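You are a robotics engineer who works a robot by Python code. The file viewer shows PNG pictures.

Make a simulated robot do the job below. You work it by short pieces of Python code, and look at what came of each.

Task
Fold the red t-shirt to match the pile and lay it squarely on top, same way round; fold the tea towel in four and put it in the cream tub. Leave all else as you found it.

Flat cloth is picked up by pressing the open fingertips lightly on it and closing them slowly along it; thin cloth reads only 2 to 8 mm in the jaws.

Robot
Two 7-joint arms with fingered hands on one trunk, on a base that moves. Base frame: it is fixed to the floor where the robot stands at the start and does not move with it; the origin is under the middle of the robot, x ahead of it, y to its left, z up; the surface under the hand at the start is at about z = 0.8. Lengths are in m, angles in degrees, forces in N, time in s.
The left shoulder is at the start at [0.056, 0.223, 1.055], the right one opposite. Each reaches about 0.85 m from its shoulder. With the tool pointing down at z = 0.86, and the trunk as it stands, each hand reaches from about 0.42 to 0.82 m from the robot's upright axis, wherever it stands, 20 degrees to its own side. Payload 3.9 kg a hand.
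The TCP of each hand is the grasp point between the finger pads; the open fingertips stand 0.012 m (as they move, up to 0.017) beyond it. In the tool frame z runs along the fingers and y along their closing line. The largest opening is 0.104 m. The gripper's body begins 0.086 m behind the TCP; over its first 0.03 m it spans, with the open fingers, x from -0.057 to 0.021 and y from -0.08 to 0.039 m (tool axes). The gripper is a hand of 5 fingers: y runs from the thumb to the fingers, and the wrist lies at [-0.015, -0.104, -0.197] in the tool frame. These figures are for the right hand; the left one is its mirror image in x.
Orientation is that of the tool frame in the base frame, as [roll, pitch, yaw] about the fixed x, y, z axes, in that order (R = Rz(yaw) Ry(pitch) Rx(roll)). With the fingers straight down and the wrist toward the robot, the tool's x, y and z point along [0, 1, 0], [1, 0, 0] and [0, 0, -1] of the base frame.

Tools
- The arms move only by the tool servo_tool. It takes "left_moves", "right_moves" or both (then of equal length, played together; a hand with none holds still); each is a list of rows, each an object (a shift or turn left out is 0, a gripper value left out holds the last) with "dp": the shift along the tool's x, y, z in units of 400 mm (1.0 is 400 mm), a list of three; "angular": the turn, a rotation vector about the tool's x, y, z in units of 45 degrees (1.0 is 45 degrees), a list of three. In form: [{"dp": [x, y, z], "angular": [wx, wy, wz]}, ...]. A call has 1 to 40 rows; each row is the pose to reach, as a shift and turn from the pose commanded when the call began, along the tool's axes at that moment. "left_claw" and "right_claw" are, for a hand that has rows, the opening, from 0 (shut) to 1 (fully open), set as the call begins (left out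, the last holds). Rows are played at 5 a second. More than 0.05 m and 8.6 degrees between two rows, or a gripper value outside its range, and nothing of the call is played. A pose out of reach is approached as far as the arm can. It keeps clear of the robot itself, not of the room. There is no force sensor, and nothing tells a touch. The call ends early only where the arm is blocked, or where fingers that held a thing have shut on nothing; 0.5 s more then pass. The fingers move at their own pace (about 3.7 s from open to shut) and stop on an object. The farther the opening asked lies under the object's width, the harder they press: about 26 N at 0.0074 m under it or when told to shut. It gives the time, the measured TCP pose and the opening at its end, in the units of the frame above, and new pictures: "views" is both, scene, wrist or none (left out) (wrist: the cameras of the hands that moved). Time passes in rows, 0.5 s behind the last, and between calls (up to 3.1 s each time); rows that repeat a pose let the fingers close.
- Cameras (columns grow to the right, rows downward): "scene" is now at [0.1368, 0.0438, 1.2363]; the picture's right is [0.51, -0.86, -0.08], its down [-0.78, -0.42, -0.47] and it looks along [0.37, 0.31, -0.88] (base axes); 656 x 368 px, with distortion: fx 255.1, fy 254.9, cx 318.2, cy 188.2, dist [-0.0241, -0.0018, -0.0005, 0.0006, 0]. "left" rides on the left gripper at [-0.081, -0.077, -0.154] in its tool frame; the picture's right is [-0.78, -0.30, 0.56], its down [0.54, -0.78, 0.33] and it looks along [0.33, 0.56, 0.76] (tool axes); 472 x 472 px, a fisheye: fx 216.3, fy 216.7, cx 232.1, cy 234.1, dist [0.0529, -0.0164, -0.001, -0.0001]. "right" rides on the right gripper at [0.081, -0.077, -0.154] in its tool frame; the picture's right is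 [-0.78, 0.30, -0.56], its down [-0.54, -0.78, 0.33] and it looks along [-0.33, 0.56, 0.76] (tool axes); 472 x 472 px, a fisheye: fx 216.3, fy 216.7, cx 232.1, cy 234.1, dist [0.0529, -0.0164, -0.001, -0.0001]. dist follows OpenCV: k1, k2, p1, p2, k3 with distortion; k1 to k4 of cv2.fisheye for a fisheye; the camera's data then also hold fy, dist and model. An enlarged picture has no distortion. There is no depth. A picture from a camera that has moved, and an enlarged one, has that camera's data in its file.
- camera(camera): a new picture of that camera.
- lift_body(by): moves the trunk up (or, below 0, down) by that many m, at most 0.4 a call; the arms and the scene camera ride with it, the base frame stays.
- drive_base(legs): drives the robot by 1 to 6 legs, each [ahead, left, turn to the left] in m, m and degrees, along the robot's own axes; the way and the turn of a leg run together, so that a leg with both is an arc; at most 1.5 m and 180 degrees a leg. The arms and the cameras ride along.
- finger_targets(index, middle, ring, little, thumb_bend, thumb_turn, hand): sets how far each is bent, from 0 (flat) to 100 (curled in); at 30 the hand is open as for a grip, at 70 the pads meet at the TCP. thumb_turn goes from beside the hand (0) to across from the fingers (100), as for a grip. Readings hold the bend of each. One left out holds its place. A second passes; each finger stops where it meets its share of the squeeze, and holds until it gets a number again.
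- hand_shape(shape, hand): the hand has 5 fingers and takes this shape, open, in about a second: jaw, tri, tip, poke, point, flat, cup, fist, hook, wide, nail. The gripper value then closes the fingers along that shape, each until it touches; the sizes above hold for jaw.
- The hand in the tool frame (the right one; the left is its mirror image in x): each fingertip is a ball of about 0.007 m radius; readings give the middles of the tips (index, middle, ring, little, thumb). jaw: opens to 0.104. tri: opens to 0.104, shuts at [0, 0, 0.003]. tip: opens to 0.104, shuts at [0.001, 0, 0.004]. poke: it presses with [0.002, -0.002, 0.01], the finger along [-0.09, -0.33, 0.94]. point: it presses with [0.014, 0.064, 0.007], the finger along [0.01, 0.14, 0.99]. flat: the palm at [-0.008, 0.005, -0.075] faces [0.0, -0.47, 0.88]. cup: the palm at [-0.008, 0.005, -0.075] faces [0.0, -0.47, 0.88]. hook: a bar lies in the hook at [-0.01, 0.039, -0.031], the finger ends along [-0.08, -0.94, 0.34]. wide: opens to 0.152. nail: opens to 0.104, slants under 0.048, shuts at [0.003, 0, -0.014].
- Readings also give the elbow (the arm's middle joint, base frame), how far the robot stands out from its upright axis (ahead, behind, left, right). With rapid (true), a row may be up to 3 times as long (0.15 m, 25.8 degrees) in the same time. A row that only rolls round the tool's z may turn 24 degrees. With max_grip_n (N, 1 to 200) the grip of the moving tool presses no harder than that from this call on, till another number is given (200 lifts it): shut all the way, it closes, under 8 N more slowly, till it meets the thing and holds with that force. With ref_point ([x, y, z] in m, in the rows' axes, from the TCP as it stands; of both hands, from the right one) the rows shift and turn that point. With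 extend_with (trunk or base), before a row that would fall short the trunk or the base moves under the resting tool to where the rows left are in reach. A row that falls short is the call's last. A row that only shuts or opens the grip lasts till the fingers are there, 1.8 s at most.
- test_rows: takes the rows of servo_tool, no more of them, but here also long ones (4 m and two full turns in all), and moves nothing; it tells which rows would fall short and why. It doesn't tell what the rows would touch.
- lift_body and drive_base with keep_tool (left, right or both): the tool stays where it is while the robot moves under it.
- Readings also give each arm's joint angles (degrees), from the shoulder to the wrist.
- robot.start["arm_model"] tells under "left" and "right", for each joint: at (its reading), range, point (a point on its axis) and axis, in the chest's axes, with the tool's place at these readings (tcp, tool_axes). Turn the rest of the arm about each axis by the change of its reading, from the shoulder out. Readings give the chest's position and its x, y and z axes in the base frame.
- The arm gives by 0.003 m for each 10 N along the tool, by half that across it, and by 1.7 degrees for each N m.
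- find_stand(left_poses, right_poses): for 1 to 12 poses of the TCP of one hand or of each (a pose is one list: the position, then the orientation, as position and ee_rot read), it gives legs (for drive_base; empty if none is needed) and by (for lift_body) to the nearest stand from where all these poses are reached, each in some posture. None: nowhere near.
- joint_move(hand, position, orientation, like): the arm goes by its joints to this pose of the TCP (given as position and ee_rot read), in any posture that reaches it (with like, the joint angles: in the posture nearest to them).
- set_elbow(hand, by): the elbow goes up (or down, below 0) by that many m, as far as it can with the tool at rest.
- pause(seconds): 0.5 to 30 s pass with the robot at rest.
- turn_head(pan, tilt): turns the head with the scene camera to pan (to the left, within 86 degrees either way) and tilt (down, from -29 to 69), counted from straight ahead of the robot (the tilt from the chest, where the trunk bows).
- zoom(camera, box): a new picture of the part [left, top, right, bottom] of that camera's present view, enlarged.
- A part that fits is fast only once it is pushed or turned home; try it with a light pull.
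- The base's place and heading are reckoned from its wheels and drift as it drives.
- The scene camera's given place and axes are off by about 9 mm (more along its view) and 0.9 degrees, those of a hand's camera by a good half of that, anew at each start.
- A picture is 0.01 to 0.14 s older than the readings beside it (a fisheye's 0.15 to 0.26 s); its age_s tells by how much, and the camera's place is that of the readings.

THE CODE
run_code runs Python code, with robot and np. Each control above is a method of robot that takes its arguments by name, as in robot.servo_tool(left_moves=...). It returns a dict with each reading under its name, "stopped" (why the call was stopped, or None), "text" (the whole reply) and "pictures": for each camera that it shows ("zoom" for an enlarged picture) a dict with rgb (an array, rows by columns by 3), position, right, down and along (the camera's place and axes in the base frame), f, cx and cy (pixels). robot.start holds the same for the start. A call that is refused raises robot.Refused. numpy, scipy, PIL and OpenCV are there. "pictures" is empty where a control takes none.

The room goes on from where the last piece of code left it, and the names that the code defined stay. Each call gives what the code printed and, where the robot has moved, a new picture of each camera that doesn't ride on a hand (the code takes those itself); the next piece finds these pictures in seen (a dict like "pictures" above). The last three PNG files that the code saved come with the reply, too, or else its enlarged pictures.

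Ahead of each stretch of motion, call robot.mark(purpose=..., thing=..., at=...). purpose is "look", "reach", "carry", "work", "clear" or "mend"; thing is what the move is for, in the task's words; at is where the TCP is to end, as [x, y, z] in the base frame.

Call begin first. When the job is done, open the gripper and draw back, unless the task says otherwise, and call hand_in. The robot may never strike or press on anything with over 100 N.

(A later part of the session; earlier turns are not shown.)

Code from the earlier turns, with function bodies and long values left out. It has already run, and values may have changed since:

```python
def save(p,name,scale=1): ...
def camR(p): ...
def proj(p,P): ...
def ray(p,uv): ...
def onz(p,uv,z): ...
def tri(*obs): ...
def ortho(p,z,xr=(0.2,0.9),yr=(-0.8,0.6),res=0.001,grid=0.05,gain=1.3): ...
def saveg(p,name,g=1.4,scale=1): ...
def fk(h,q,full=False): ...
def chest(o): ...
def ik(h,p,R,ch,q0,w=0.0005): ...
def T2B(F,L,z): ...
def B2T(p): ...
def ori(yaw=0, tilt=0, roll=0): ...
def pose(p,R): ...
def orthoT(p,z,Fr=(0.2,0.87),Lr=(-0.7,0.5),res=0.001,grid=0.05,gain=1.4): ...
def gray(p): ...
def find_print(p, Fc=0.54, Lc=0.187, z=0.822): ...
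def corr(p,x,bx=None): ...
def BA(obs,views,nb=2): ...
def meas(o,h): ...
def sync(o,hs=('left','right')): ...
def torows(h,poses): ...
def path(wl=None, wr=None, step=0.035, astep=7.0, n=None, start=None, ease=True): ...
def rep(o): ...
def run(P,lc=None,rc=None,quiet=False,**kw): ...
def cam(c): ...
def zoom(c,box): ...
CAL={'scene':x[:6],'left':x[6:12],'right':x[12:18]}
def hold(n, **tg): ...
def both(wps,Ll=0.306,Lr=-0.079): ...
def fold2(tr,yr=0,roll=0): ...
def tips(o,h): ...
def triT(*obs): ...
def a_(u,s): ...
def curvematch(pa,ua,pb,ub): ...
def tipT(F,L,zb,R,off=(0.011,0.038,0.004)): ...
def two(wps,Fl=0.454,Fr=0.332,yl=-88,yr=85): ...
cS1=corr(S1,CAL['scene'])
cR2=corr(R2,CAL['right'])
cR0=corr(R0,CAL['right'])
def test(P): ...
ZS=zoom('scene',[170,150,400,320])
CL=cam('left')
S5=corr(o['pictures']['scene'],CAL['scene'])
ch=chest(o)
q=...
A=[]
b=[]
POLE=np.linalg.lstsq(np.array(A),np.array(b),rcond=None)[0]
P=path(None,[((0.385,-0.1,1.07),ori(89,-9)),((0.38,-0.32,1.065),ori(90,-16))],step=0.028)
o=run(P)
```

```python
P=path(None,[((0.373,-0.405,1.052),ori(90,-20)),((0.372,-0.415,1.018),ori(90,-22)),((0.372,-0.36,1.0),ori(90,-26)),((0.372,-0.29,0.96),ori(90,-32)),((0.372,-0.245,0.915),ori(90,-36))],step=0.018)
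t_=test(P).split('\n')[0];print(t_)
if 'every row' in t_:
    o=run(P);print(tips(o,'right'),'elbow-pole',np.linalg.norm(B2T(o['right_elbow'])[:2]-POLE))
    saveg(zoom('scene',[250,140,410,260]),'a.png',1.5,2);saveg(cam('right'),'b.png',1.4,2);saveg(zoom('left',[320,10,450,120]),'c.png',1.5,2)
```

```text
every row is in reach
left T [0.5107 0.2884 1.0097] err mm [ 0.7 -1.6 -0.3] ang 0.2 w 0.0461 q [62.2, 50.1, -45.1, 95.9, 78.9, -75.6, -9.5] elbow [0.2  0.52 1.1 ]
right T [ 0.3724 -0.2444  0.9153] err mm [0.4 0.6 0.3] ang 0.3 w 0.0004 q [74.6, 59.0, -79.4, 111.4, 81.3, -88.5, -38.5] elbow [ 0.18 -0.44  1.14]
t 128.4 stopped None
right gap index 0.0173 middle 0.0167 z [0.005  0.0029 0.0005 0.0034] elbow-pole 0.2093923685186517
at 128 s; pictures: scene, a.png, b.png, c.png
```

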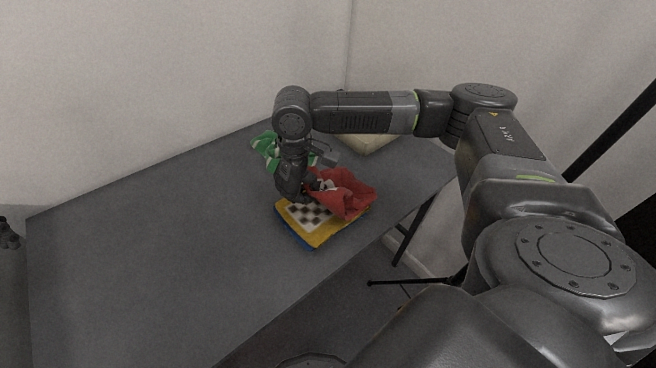

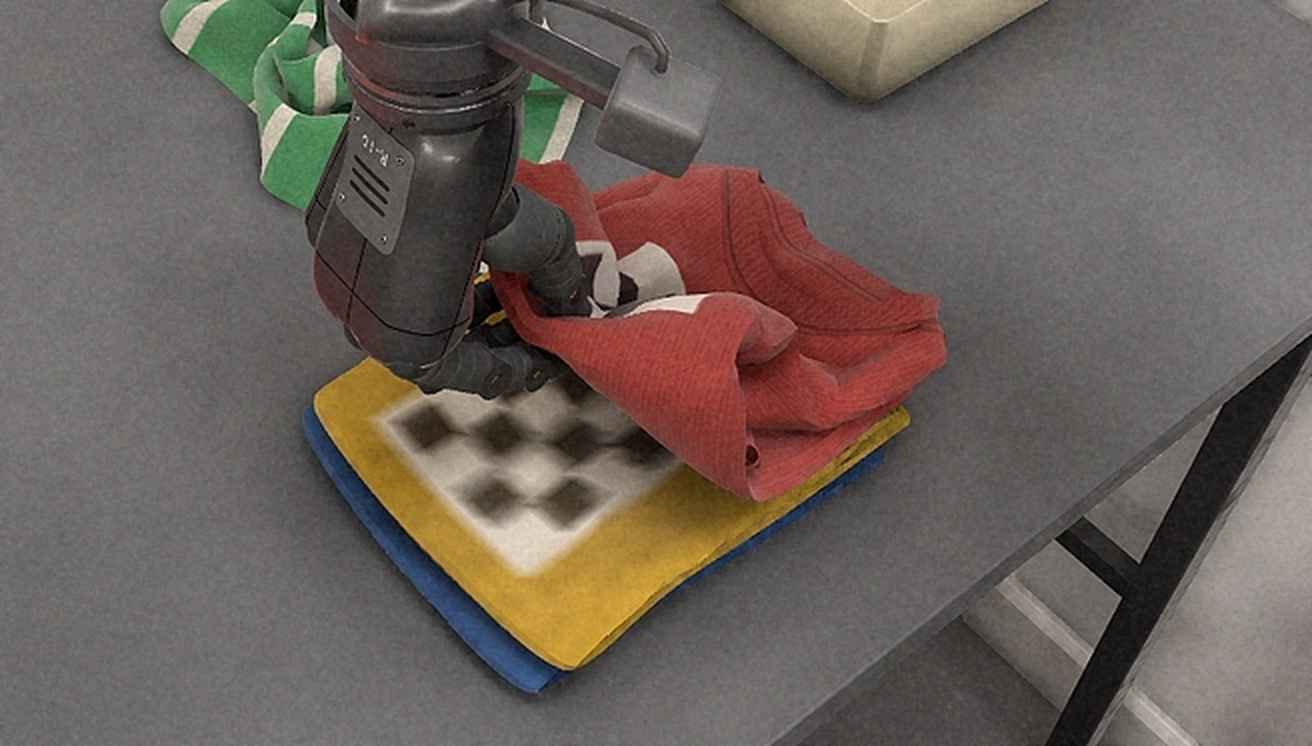

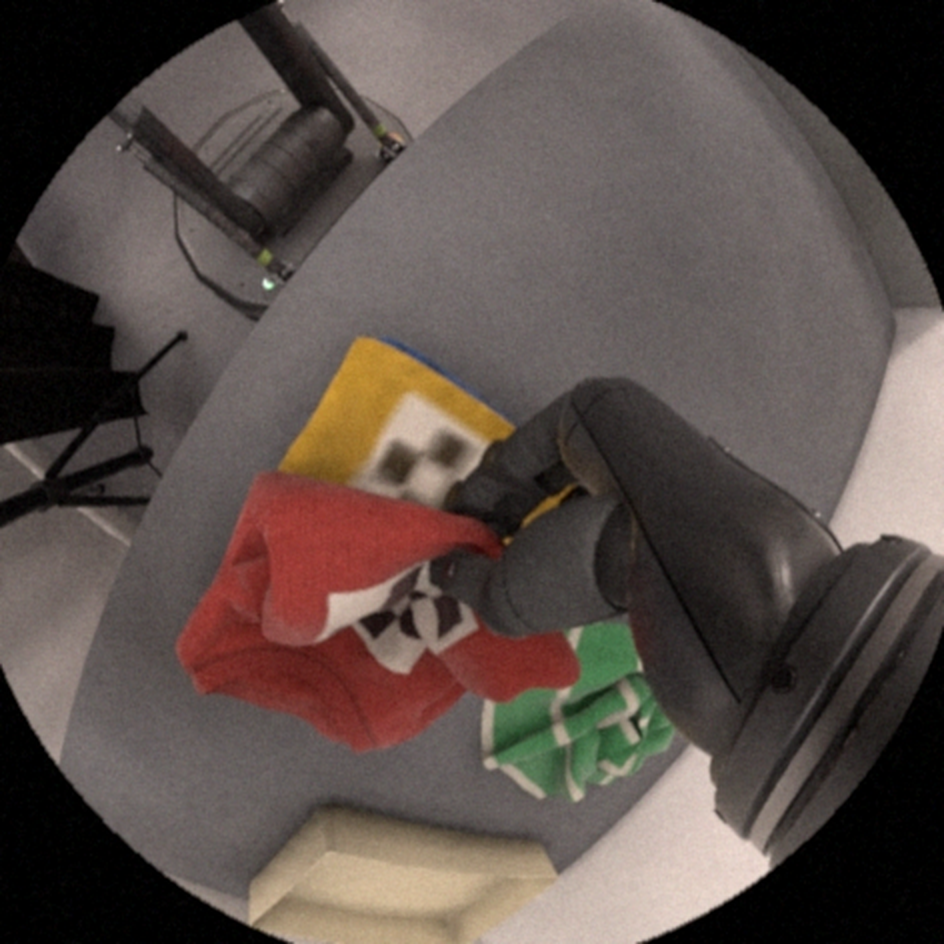

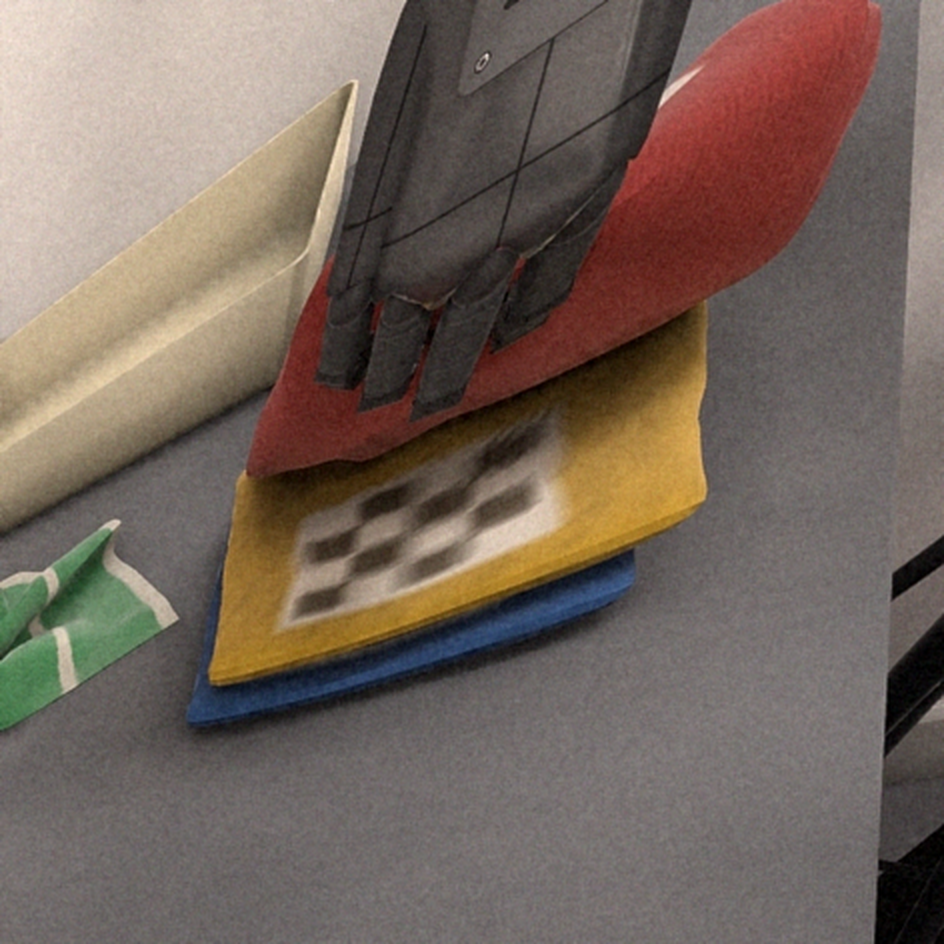

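```python
P=path(None,[((0.372,-0.215,0.89),ori(90,-40)),((0.372,-0.195,0.872),ori(90,-42))],step=0.012)
t_=test(P).split('\n')[0];print(t_)
if 'every row' in t_:
    o=run(P);print(tips(o,'right'))
    ZS=zoom('scene',[250,140,410,260]);ZR=zoom('right',[70,190,330,420])
    saveg(ZS,'a.png',1.5,2);saveg(ZR,'b.png',1.6,2);saveg(zoom('left',[330,20,460,120]),'c.png',1.5,2)
```

```text
every row is in reach
left T [0.5106 0.2886 1.0097] err mm [ 0.6 -1.4 -0.3] ang 0.2 w 0.0461 q [62.2, 50.1, -45.1, 96.0, 78.9, -75.6, -9.5] elbow [0.2  0.52 1.1 ]
right T [ 0.3722 -0.1945  0.8727] err mm [0.2 0.5 0.7] ang 0.2 w 0.0004 q [71.6, 47.8, -84.1, 109.7, 72.1, -90.5, -28.3] elbow [ 0.23 -0.4   1.12]
t 131.0 stopped None
right gap index 0.0173 middle 0.0167 z [0.005  0.0029 0.0005 0.0034]
at 132 s; pictures: scene, a.png, b.png, c.png
```

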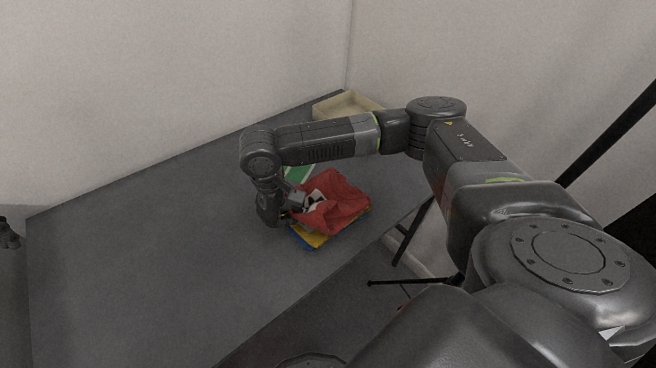

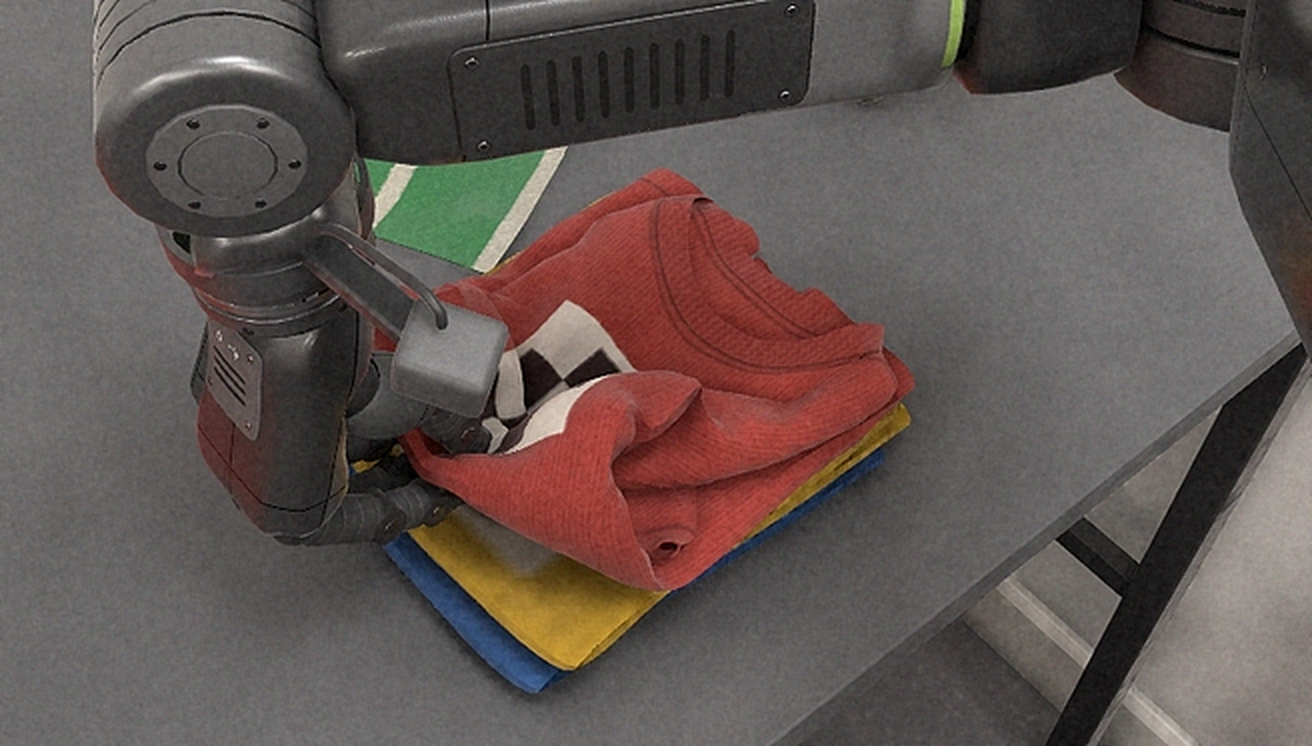

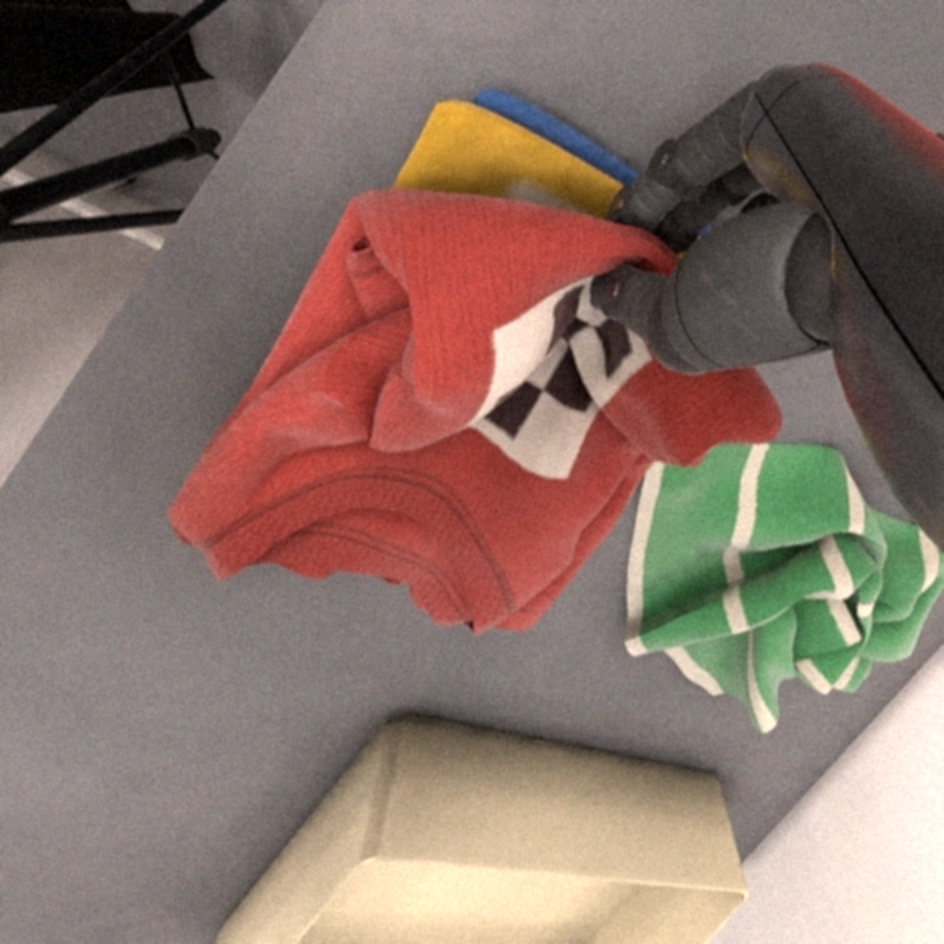

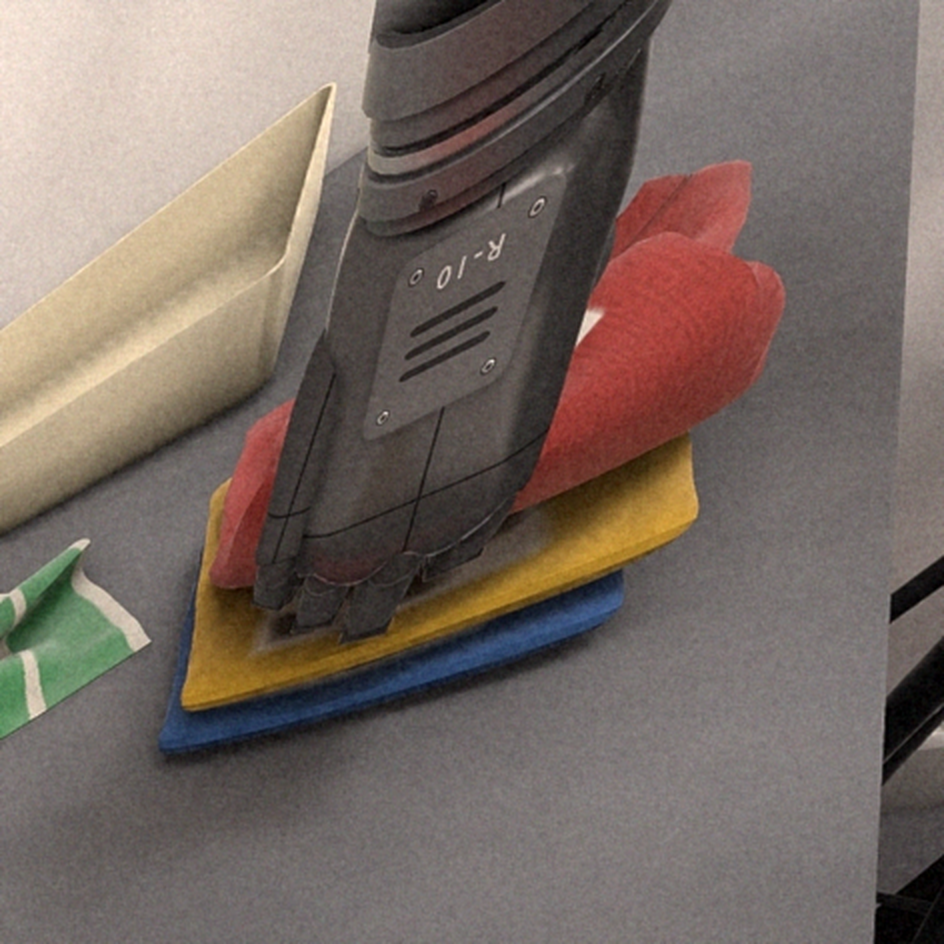

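```python
for n,a,b in [('collar near',(884,325),(220,580)),('collar far',(713,200),(477,632)),('hem near',(914,386),(168,520)),('curl tip',(700,380),(372,448)),('near bend',(668,591),(355,196)),('print far',(568,300),(569,478)),('curl print',(588,383),(494,330))]:
    print(n,triT((ZS,a_(a,2)),(ZR,a_(b,2))))
```

```text
collar near (array([ 0.322, -0.391,  0.858]), array([0.0001, 0.0001]))
collar far (array([ 0.432, -0.388,  0.853]), array([0.0035, 0.0035]))
hem near (array([ 0.293, -0.381,  0.85 ]), array([0.0006, 0.0006]))
curl tip (array([ 0.336, -0.294,  0.88 ]), array([0.0016, 0.0016]))
near bend (array([ 0.283, -0.23 ,  0.853]), array([0.0025, 0.0025]))
print far (array([ 0.421, -0.293,  0.856]), array([0.0008, 0.0008]))
curl print (array([ 0.337, -0.227,  0.916]), array([0.0122, 0.0122]))
at 132 s; pictures: none, as the robot has not moved
```

```python
robot.mark(purpose="clear",thing="red t-shirt",at=list(T2B(0.37,-0.13,0.93)))
o=run(path(None,[((0.372,-0.19,0.871),ori(90,-42))],n=4,ease=False),rc=0.27,quiet=True)
P=path(None,[((0.372,-0.16,0.868),ori(90,-40)),((0.37,-0.135,0.88),ori(90,-32)),((0.36,-0.13,0.95),ori(90,-20))],step=0.016)
o=run(P,rc=0.35)
ZS=zoom('scene',[250,140,410,260]);ZR=cam('right');ZL=zoom('left',[330,20,460,120])
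saveg(ZS,'a.png',1.5,2);saveg(ZR,'b.png',1.6,2);saveg(ZL,'c.png',1.5,2)
```

```text
left T [0.5109 0.2884 1.0095] err mm [ 0.9 -1.6 -0.5] ang 0.3 w 0.0461 q [62.1, 50.0, -45.2, 95.9, 78.9, -75.5, -9.6] elbow [0.2  0.52 1.1 ]
right T [ 0.3601 -0.1295  0.9501] err mm [0.1 0.5 0.1] ang 0.5 w 0.0353 q [73.1, 51.9, -71.6, 115.5, 89.8, -83.1, -29.2] elbow [ 0.21 -0.41  1.13]
t 135.4 stopped None
at 135 s; pictures: scene, a.png, b.png, c.png
```

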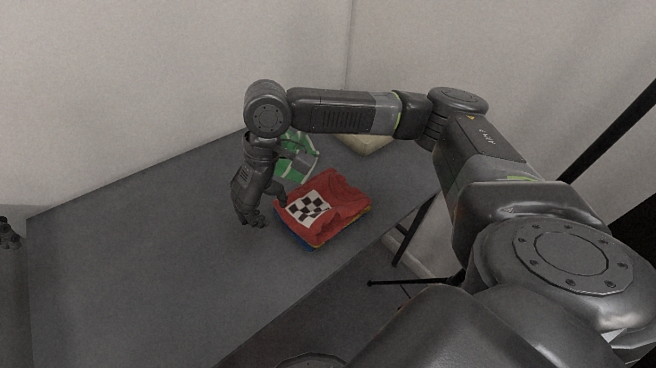

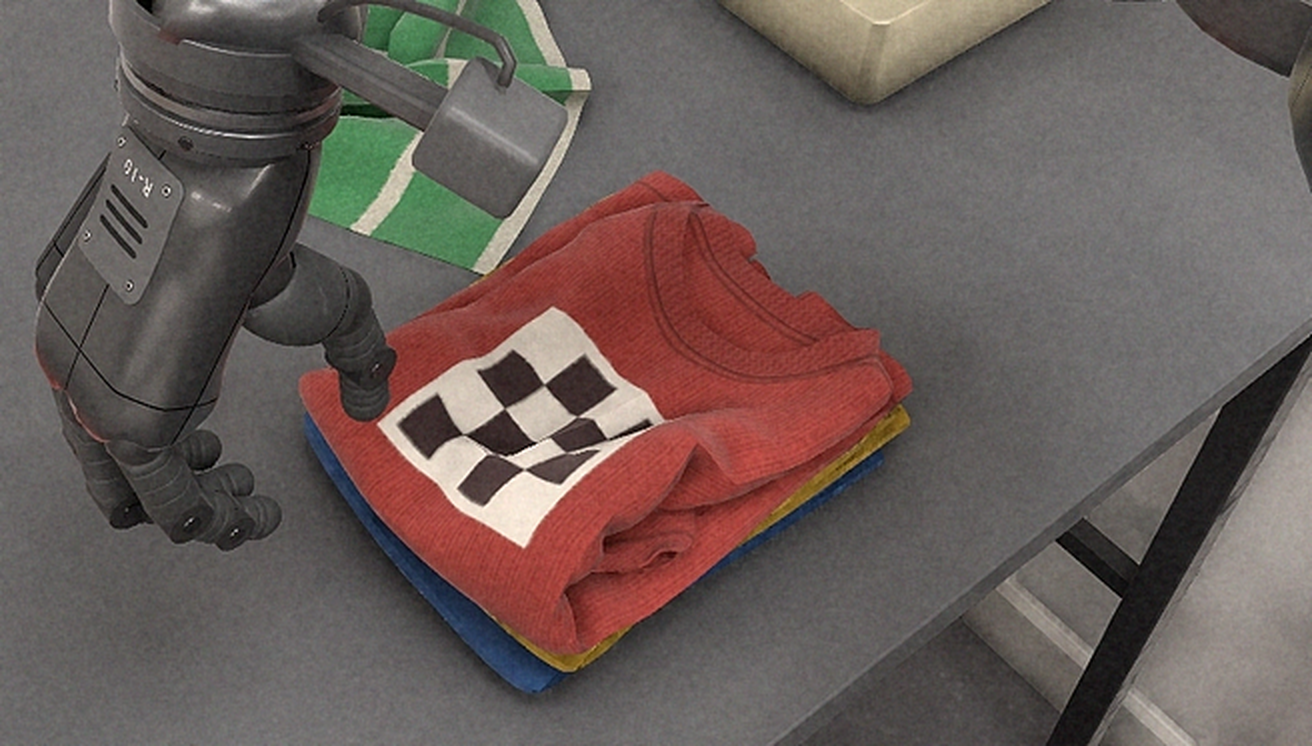

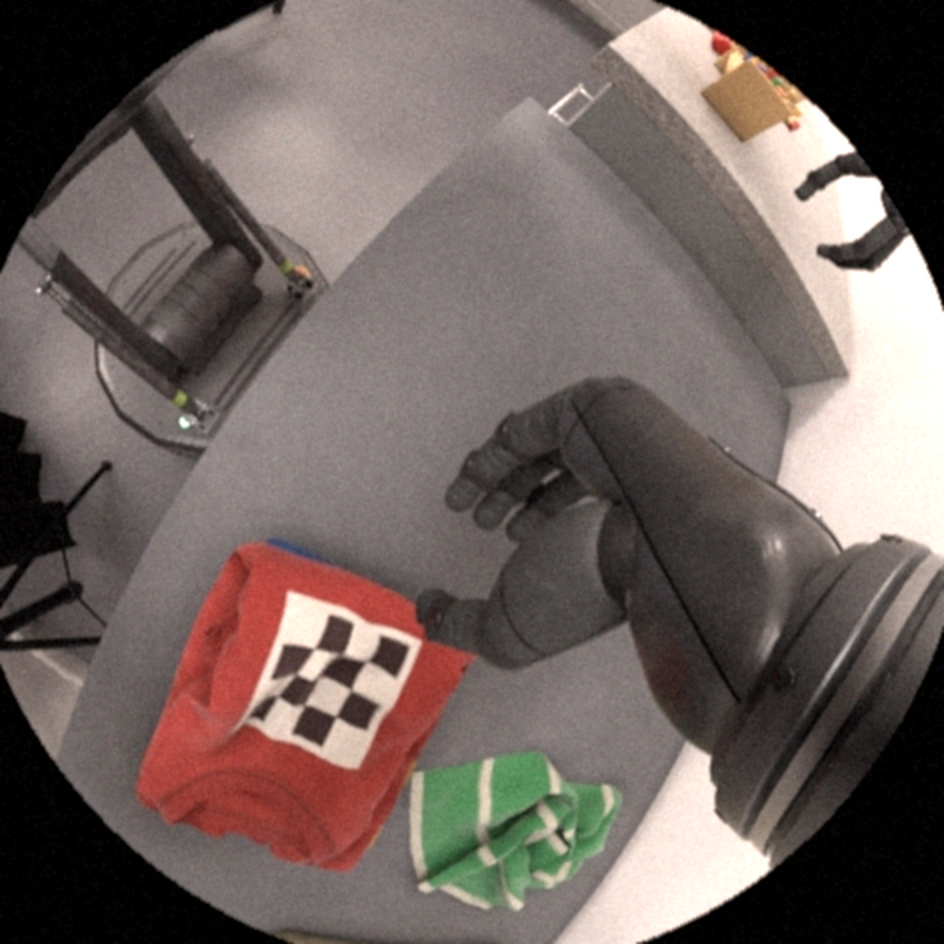

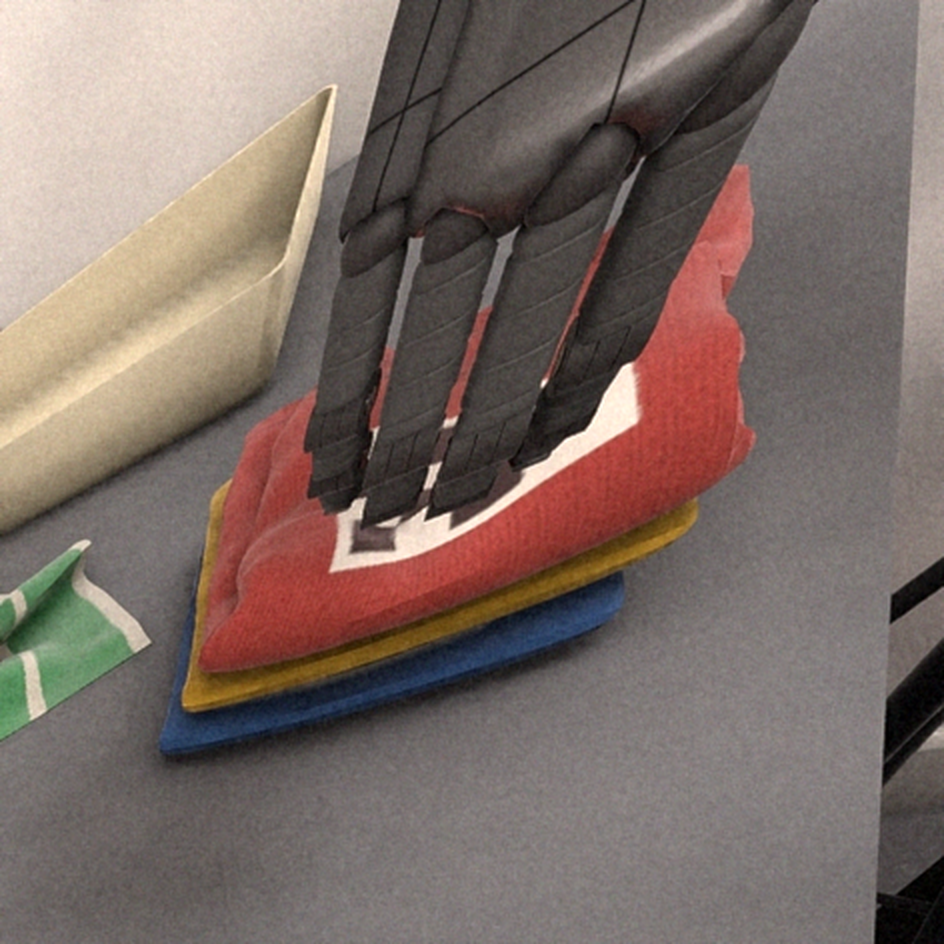

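```python
ZR=zoom('right',[55,255,255,445]);ZS=zoom('scene',[268,160,385,255])
saveg(ZS,'a.png',1.5,2);saveg(ZR,'b.png',1.6,2)
orthoT(ZR,0.856,Fr=(0.25,0.52),Lr=(-0.44,-0.14),res=0.0004).save('c.png')
```

```text
at 135 s; pictures: a.png, b.png, c.png
```

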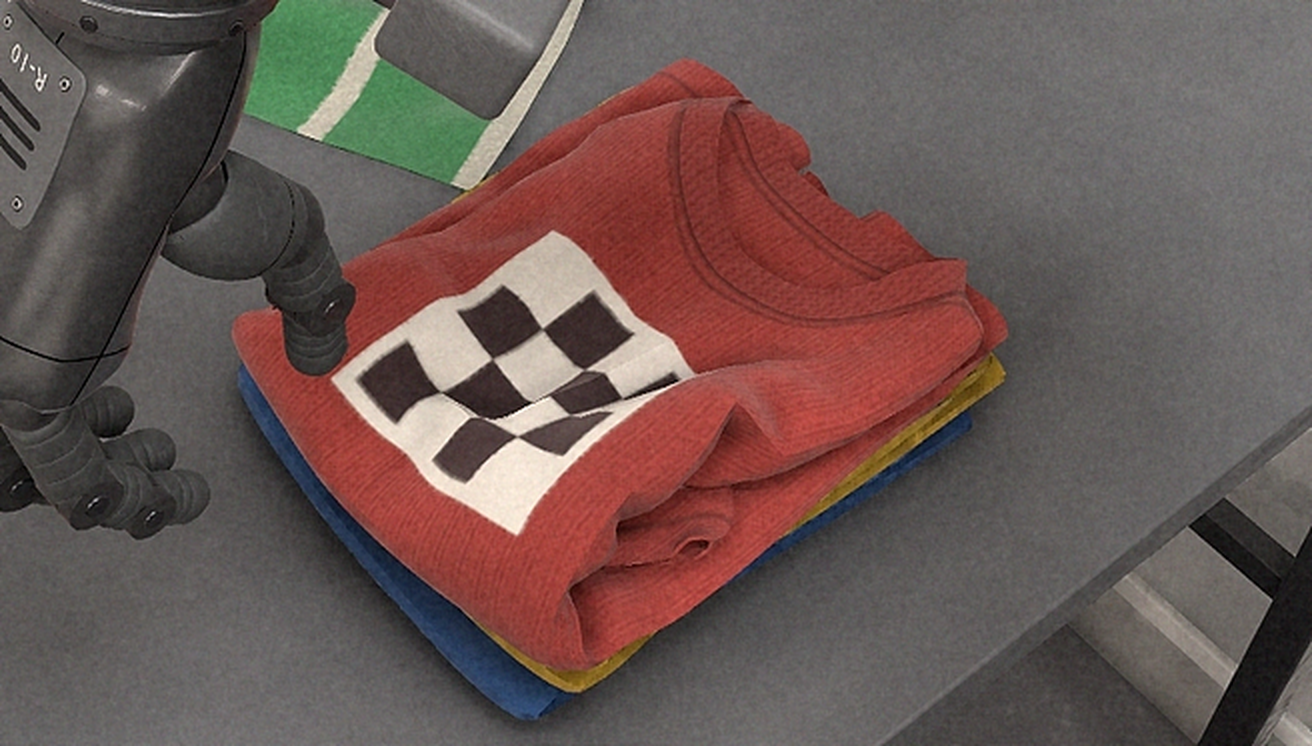

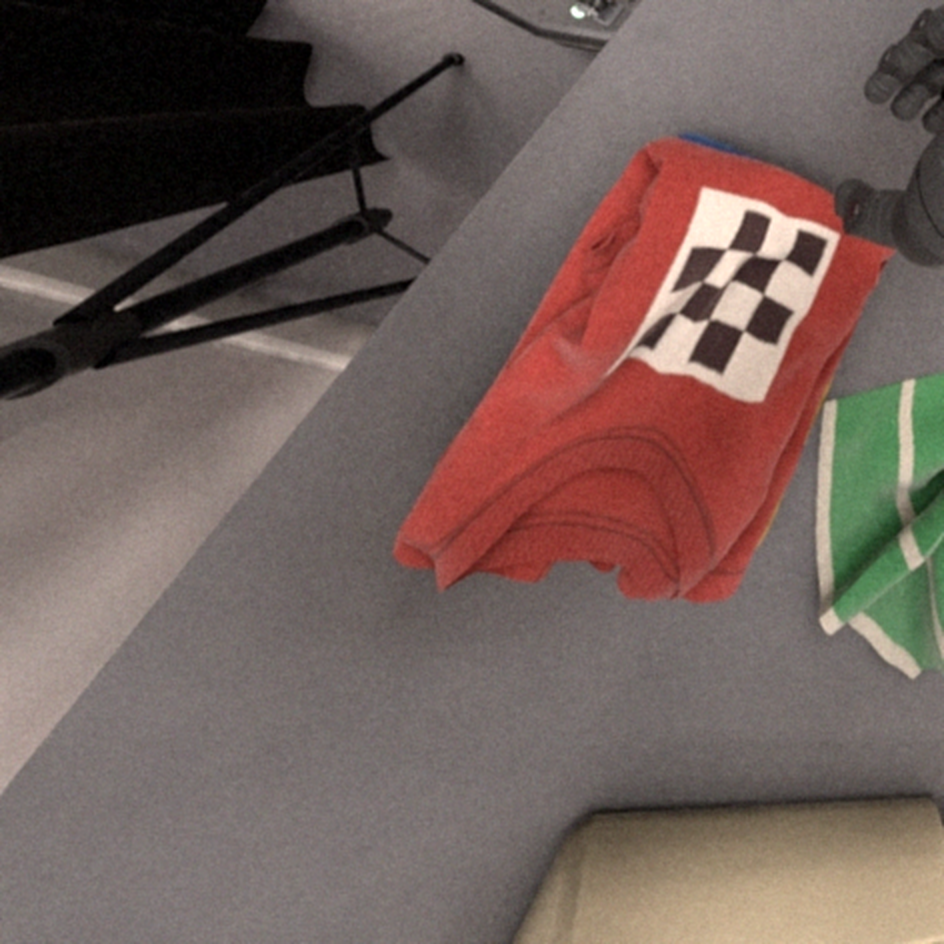

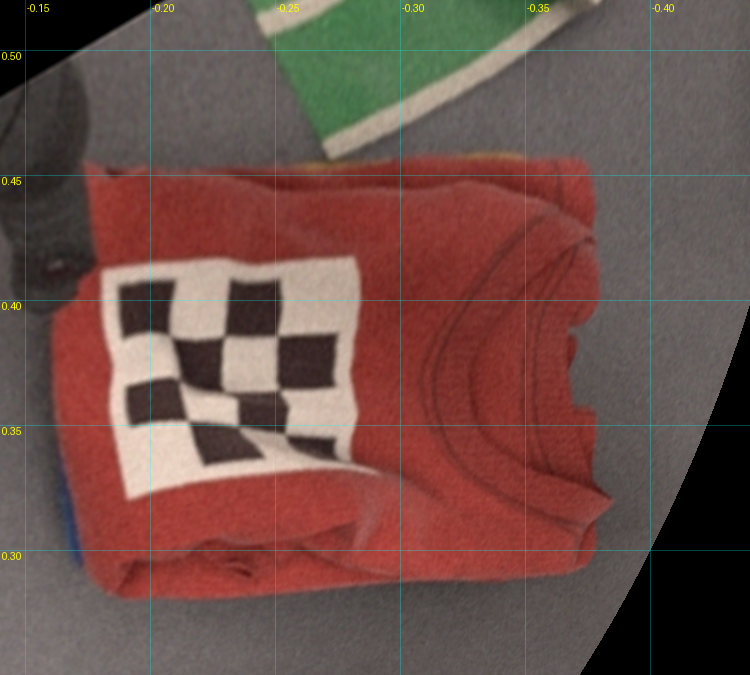

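```python
for n,a,b in [('print nl',(517,535),(702,187)),('print fl',(331,380),(839,234)),('print fr',(554,231),(762,402)),('x1',(543,331),(738,332)),('x2',(516,437),(727,250)),('peak',(737,403),(580,350)),('sleeve',(690,548),(600,243)),('collar n',(966,262),(442,592)),('collar f',(751,101),(678,597)),('blk',(613,413),(672,291)),('corner nl',(583,668),(652,142)),('corner nr',(1006,335),(393,548)),('corner fr',(690,60),(730,598)),('corner fl',(234,322),(893,252))]:
    print(n,triT((ZS,a_(a,2)),(ZR,a_(b,2))))
```

```text
print nl (array([ 0.315, -0.187,  0.89 ]), array([0.0015, 0.0015]))
print fl (array([ 0.393, -0.177,  0.892]), array([0.0007, 0.0007]))
print fr (array([ 0.408, -0.274,  0.876]), array([0.0018, 0.0018]))
x1 (array([ 0.373, -0.242,  0.883]), array([0.0007, 0.0007]))
x2 (array([ 0.343, -0.209,  0.888]), array([0.0012, 0.0012]))
peak (array([ 0.309, -0.268,  0.89 ]), array([0.0011, 0.0011]))
sleeve (array([ 0.291, -0.235,  0.864]), array([0.0009, 0.0009]))
collar n (array([ 0.321, -0.387,  0.856]), array([0.0012, 0.0012]))
collar f (array([ 0.438, -0.396,  0.836]), array([0.0011, 0.0011]))
blk (array([ 0.33 , -0.234,  0.892]), array([0.0021, 0.0021]))
corner nl (array([ 0.283, -0.184,  0.861]), array([0.0029, 0.0029]))
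corner nr (array([ 0.293, -0.379,  0.85 ]), array([0.0009, 0.0009]))
corner fr (array([ 0.469, -0.391,  0.837]), array([0.0009, 0.0009]))
corner fl (array([ 0.447, -0.174,  0.868]), array([0.0007, 0.0007]))
at 135 s; pictures: none, as the robot has not moved
```

```python
for n,a,b,c in [('print nl',(517,535),(702,187),(638,418)),('print fl',(331,380),(839,234),(331,571)),('corner fl',(234,322),(893,252),(199,665)),('corner nl',(583,668),(652,142),(735,470))]:
    print(n,triT((ZS,a_(a,2)),(ZR,a_(b,2)),(ZL,a_(c,2))),triT((ZS,a_(a,2)),(ZL,a_(c,2))))
print('yellow nl',triT((ZS,a_((580,690),2)),(ZL,a_((697,515),2))))
print('blue nl',triT((ZS,a_((533,719),2)),(ZL,a_((624,600),2))))
```

```text
print nl (array([ 0.317, -0.188,  0.886]), array([0.0017, 0.0022, 0.0018])) (array([ 0.318, -0.191,  0.884]), array([0.0007, 0.0007]))
print fl (array([ 0.401, -0.18 ,  0.88 ]), array([0.0016, 0.002 , 0.0011])) (array([ 0.402, -0.182,  0.878]), array([0.0002, 0.0002]))
corner fl (array([ 0.451, -0.175,  0.862]), array([0.0015, 0.0005, 0.001 ])) (array([ 0.451, -0.175,  0.862]), array([0.0012, 0.0012]))
corner nl (array([ 0.284, -0.185,  0.856]), array([0.0032, 0.0031, 0.0011])) (array([ 0.285, -0.189,  0.854]), array([0.0002, 0.0002]))
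yellow nl (array([ 0.287, -0.189,  0.84 ]), array([0.0012, 0.0012]))
blue nl (array([ 0.296, -0.178,  0.82 ]), array([0.0015, 0.0015]))
at 135 s; pictures: none, as the robot has not moved
```

```python
robot.mark(purpose="work",thing="red t-shirt: pat flat",at=list(T2B(0.318,-0.255,0.79)))
Rp=ori(88,26)
Q=path(None,[((0.33,-0.22,0.93),ori(88,5)),((0.318,-0.255,0.85),Rp),((0.318,-0.255,0.785),Rp),((0.40,-0.255,0.83),Rp),((0.40,-0.255,0.785),Rp)],step=0.04);t_=test(Q).split('\n')[0];print(t_)
if 'every row' in t_:
    o=robot.hand_shape(shape='flat',hand='right');print(o['right_fingertips'])
    P=path(None,[((0.33,-0.21,0.925),ori(88,3)),((0.318,-0.255,0.855),Rp)],step=0.025)
    o=run(P);print('elbow-pole',np.linalg.norm(B2T(o['right_elbow'])[:2]-POLE))
    p,R=meas(o,'right');print([B2T(p+R@np.array(t)).round(3) for t in o['right_fingertips']+[[-0.008,0.005,-0.075]]])
    saveg(zoom('scene',[250,130,430,260]),'a.png',1.5,2);saveg(zoom('left',[330,10,460,120]),'c.png',1.5,2)
```

```text
every row is in reach
[[0.0122, 0.095, -0.0232], [-0.0104, 0.1007, -0.0135], [-0.0329, 0.0946, -0.0207], [-0.0532, 0.072, -0.0294], [0.045, 0.0541, -0.0456]]
left T [0.5103 0.2877 1.0101] err mm [ 0.3 -2.3  0.1] ang 0.2 w 0.0461 q [62.1, 50.0, -45.2, 95.9, 78.9, -75.5, -9.6] elbow [0.2  0.52 1.1 ]
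right T [ 0.3179 -0.255   0.855 ] err mm [-0.1  0.   0. ] ang 0.2 w 0.0 q [37.4, 77.7, -64.6, 91.9, 149.3, -64.3, -109.0] elbow [ 0.06 -0.48  1.13]
t 139.1 stopped None
elbow-pole 0.09300435420467412
[array([ 0.308, -0.179,  0.919]), array([ 0.331, -0.169,  0.92 ]), array([ 0.353, -0.179,  0.92 ]), array([ 0.374, -0.205,  0.922]), array([ 0.279, -0.224,  0.922]), array([ 0.325, -0.284,  0.925])]
at 139 s; pictures: scene, a.png, c.png
```

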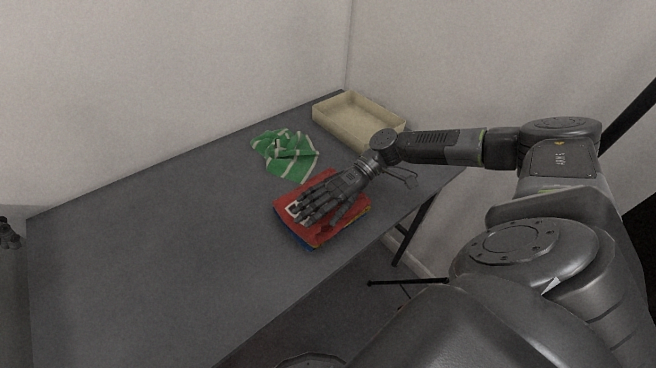

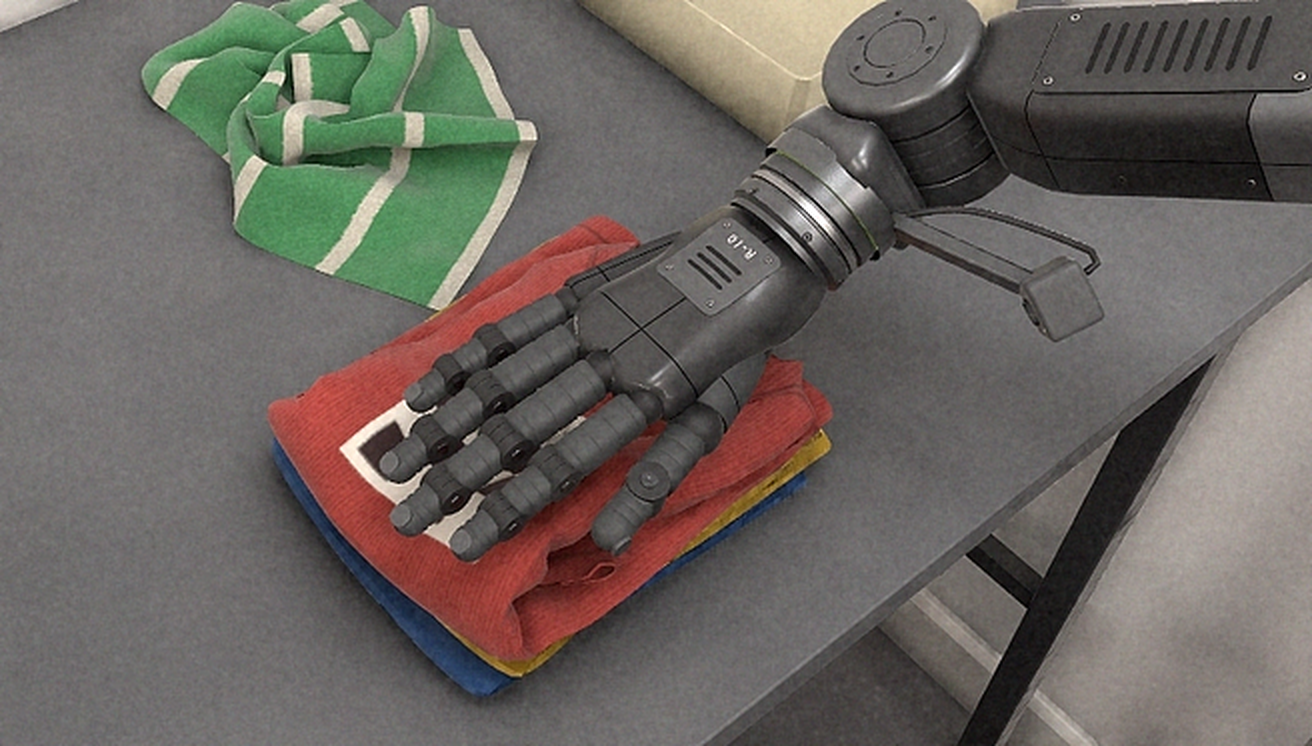

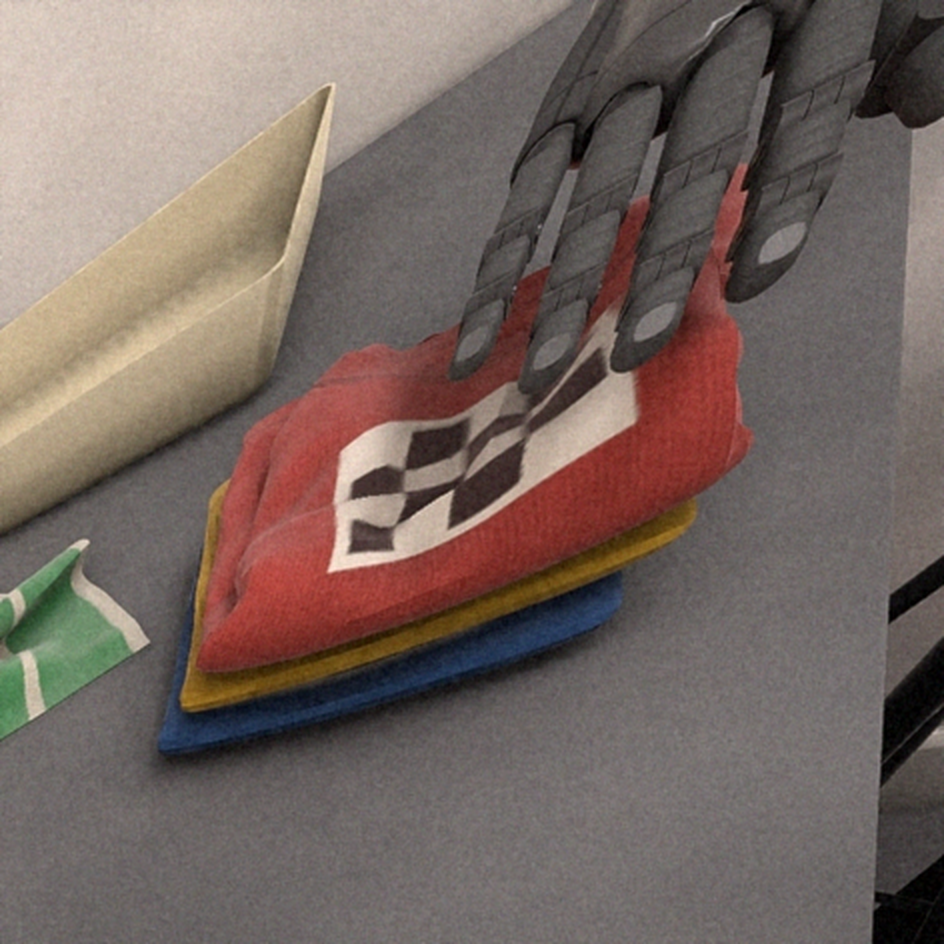

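```python
o=robot.set_elbow(hand='right',by=-0.07);rep(o);print('elbow-pole',np.linalg.norm(B2T(o['right_elbow'])[:2]-POLE))
P=path(None,[((0.328,-0.25,0.828),Rp),((0.322,-0.25,0.797),Rp)],step=0.01)
print(test(P).split('\n')[0])
o=run(P);print('elbow-pole',np.linalg.norm(B2T(o['right_elbow'])[:2]-POLE));print(o['right_fingertips'])
saveg(zoom('scene',[250,130,430,260]),'a.png',1.5,2);saveg(zoom('left',[330,10,460,120]),'c.png',1.5,2)
```

```text
left T [0.5102 0.2877 1.0101] err mm [ 0.2 -2.3  0.1] ang 0.3 w 0.0461 q [62.1, 50.0, -45.2, 95.9, 78.9, -75.5, -9.6] elbow [0.2  0.52 1.1 ]
right T [ 0.3184 -0.2545  0.8552] err mm [0.4 0.5 0.2] ang 0.3 w 0.0 q [5.9, 66.3, -18.9, 91.8, 130.5, -74.5, -96.2] elbow [ 0.03 -0.46  1.06]
t 140.9 stopped None
elbow-pole 0.10091614026692872
every row is in reach
left T [0.5101 0.288  1.0101] err mm [ 0.1 -2.   0.1] ang 0.3 w 0.0461 q [62.1, 50.0, -45.2, 95.9, 78.9, -75.5, -9.6] elbow [0.2  0.52 1.1 ]
right T [ 0.3221 -0.2495  0.7969] err mm [ 0.1  0.5 -0.1] ang 0.2 w 0.0961 q [8.0, 58.9, -22.5, 83.8, 125.3, -75.7, -101.1] elbow [ 0.04 -0.44  1.02]
t 143.9 stopped None
elbow-pole 0.12306191971762138
[[0.0126, 0.0956, -0.025], [-0.0103, 0.1066, -0.0193], [-0.0323, 0.098, -0.0248], [-0.055, 0.0761, -0.0369], [0.0394, 0.0558, -0.0475]]
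at 144 s; pictures: scene, a.png, c.png
```

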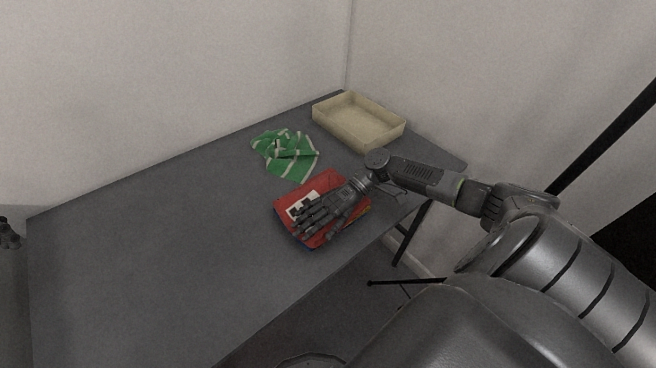

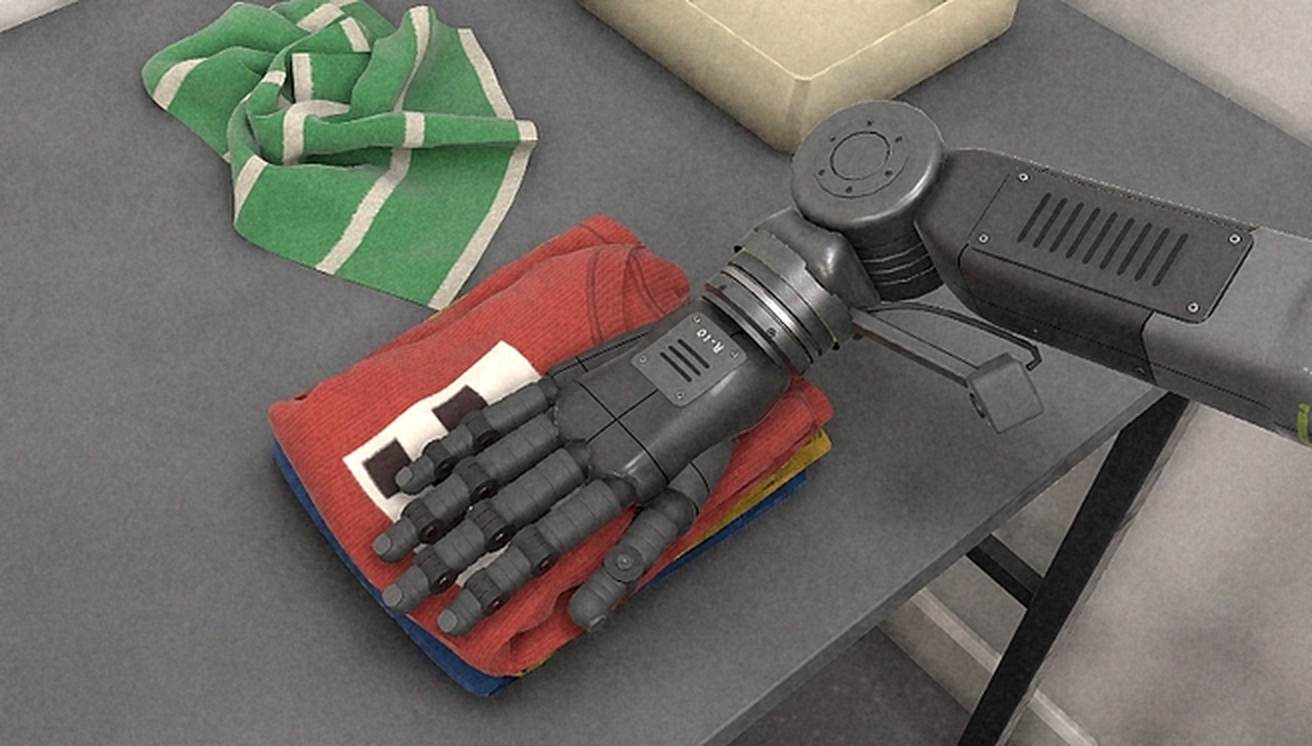

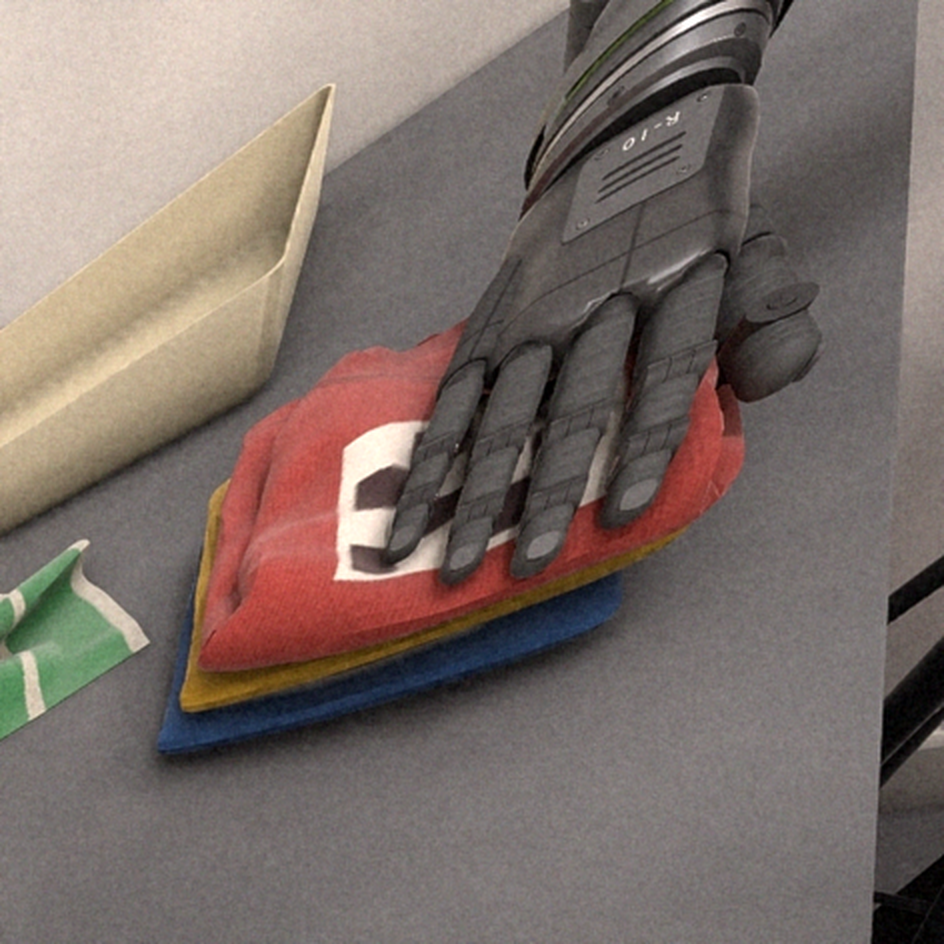

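```python
P=path(None,[((0.322,-0.252,0.786),ori(88,24))],n=3,ease=False)
o=run(P);print(o['right_fingertips'])
p,R=meas(o,'right');print([B2T(p+R@np.array(t)).round(3) for t in o['right_fingertips']+[[-0.008,0.005,-0.075]]])
saveg(zoom('left',[330,10,460,120]),'c.png',1.5,2)
```

```text
left T [0.5094 0.2886 1.0101] err mm [-0.6 -1.4  0.1] ang 0.3 w 0.0461 q [62.1, 50.0, -45.2, 95.9, 78.9, -75.5, -9.6] elbow [0.2  0.52 1.1 ]
right T [ 0.3224 -0.2506  0.7912] err mm [0.4 1.4 5.2] ang 1.1 w 0.0 q [8.4, 58.5, -23.1, 83.2, 124.1, -75.6, -101.2] elbow [ 0.04 -0.44  1.02]
t 145.2 stopped None
[[0.0121, 0.0962, -0.025], [-0.0114, 0.1055, -0.0199], [-0.033, 0.0977, -0.0249], [-0.0553, 0.0771, -0.0367], [0.0394, 0.0558, -0.0475]]
[array([ 0.312, -0.174,  0.855]), array([ 0.336, -0.164,  0.854]), array([ 0.358, -0.174,  0.855]), array([ 0.379, -0.198,  0.857]), array([ 0.284, -0.219,  0.858]), array([ 0.329, -0.278,  0.861])]
at 145 s; pictures: scene, c.png
```

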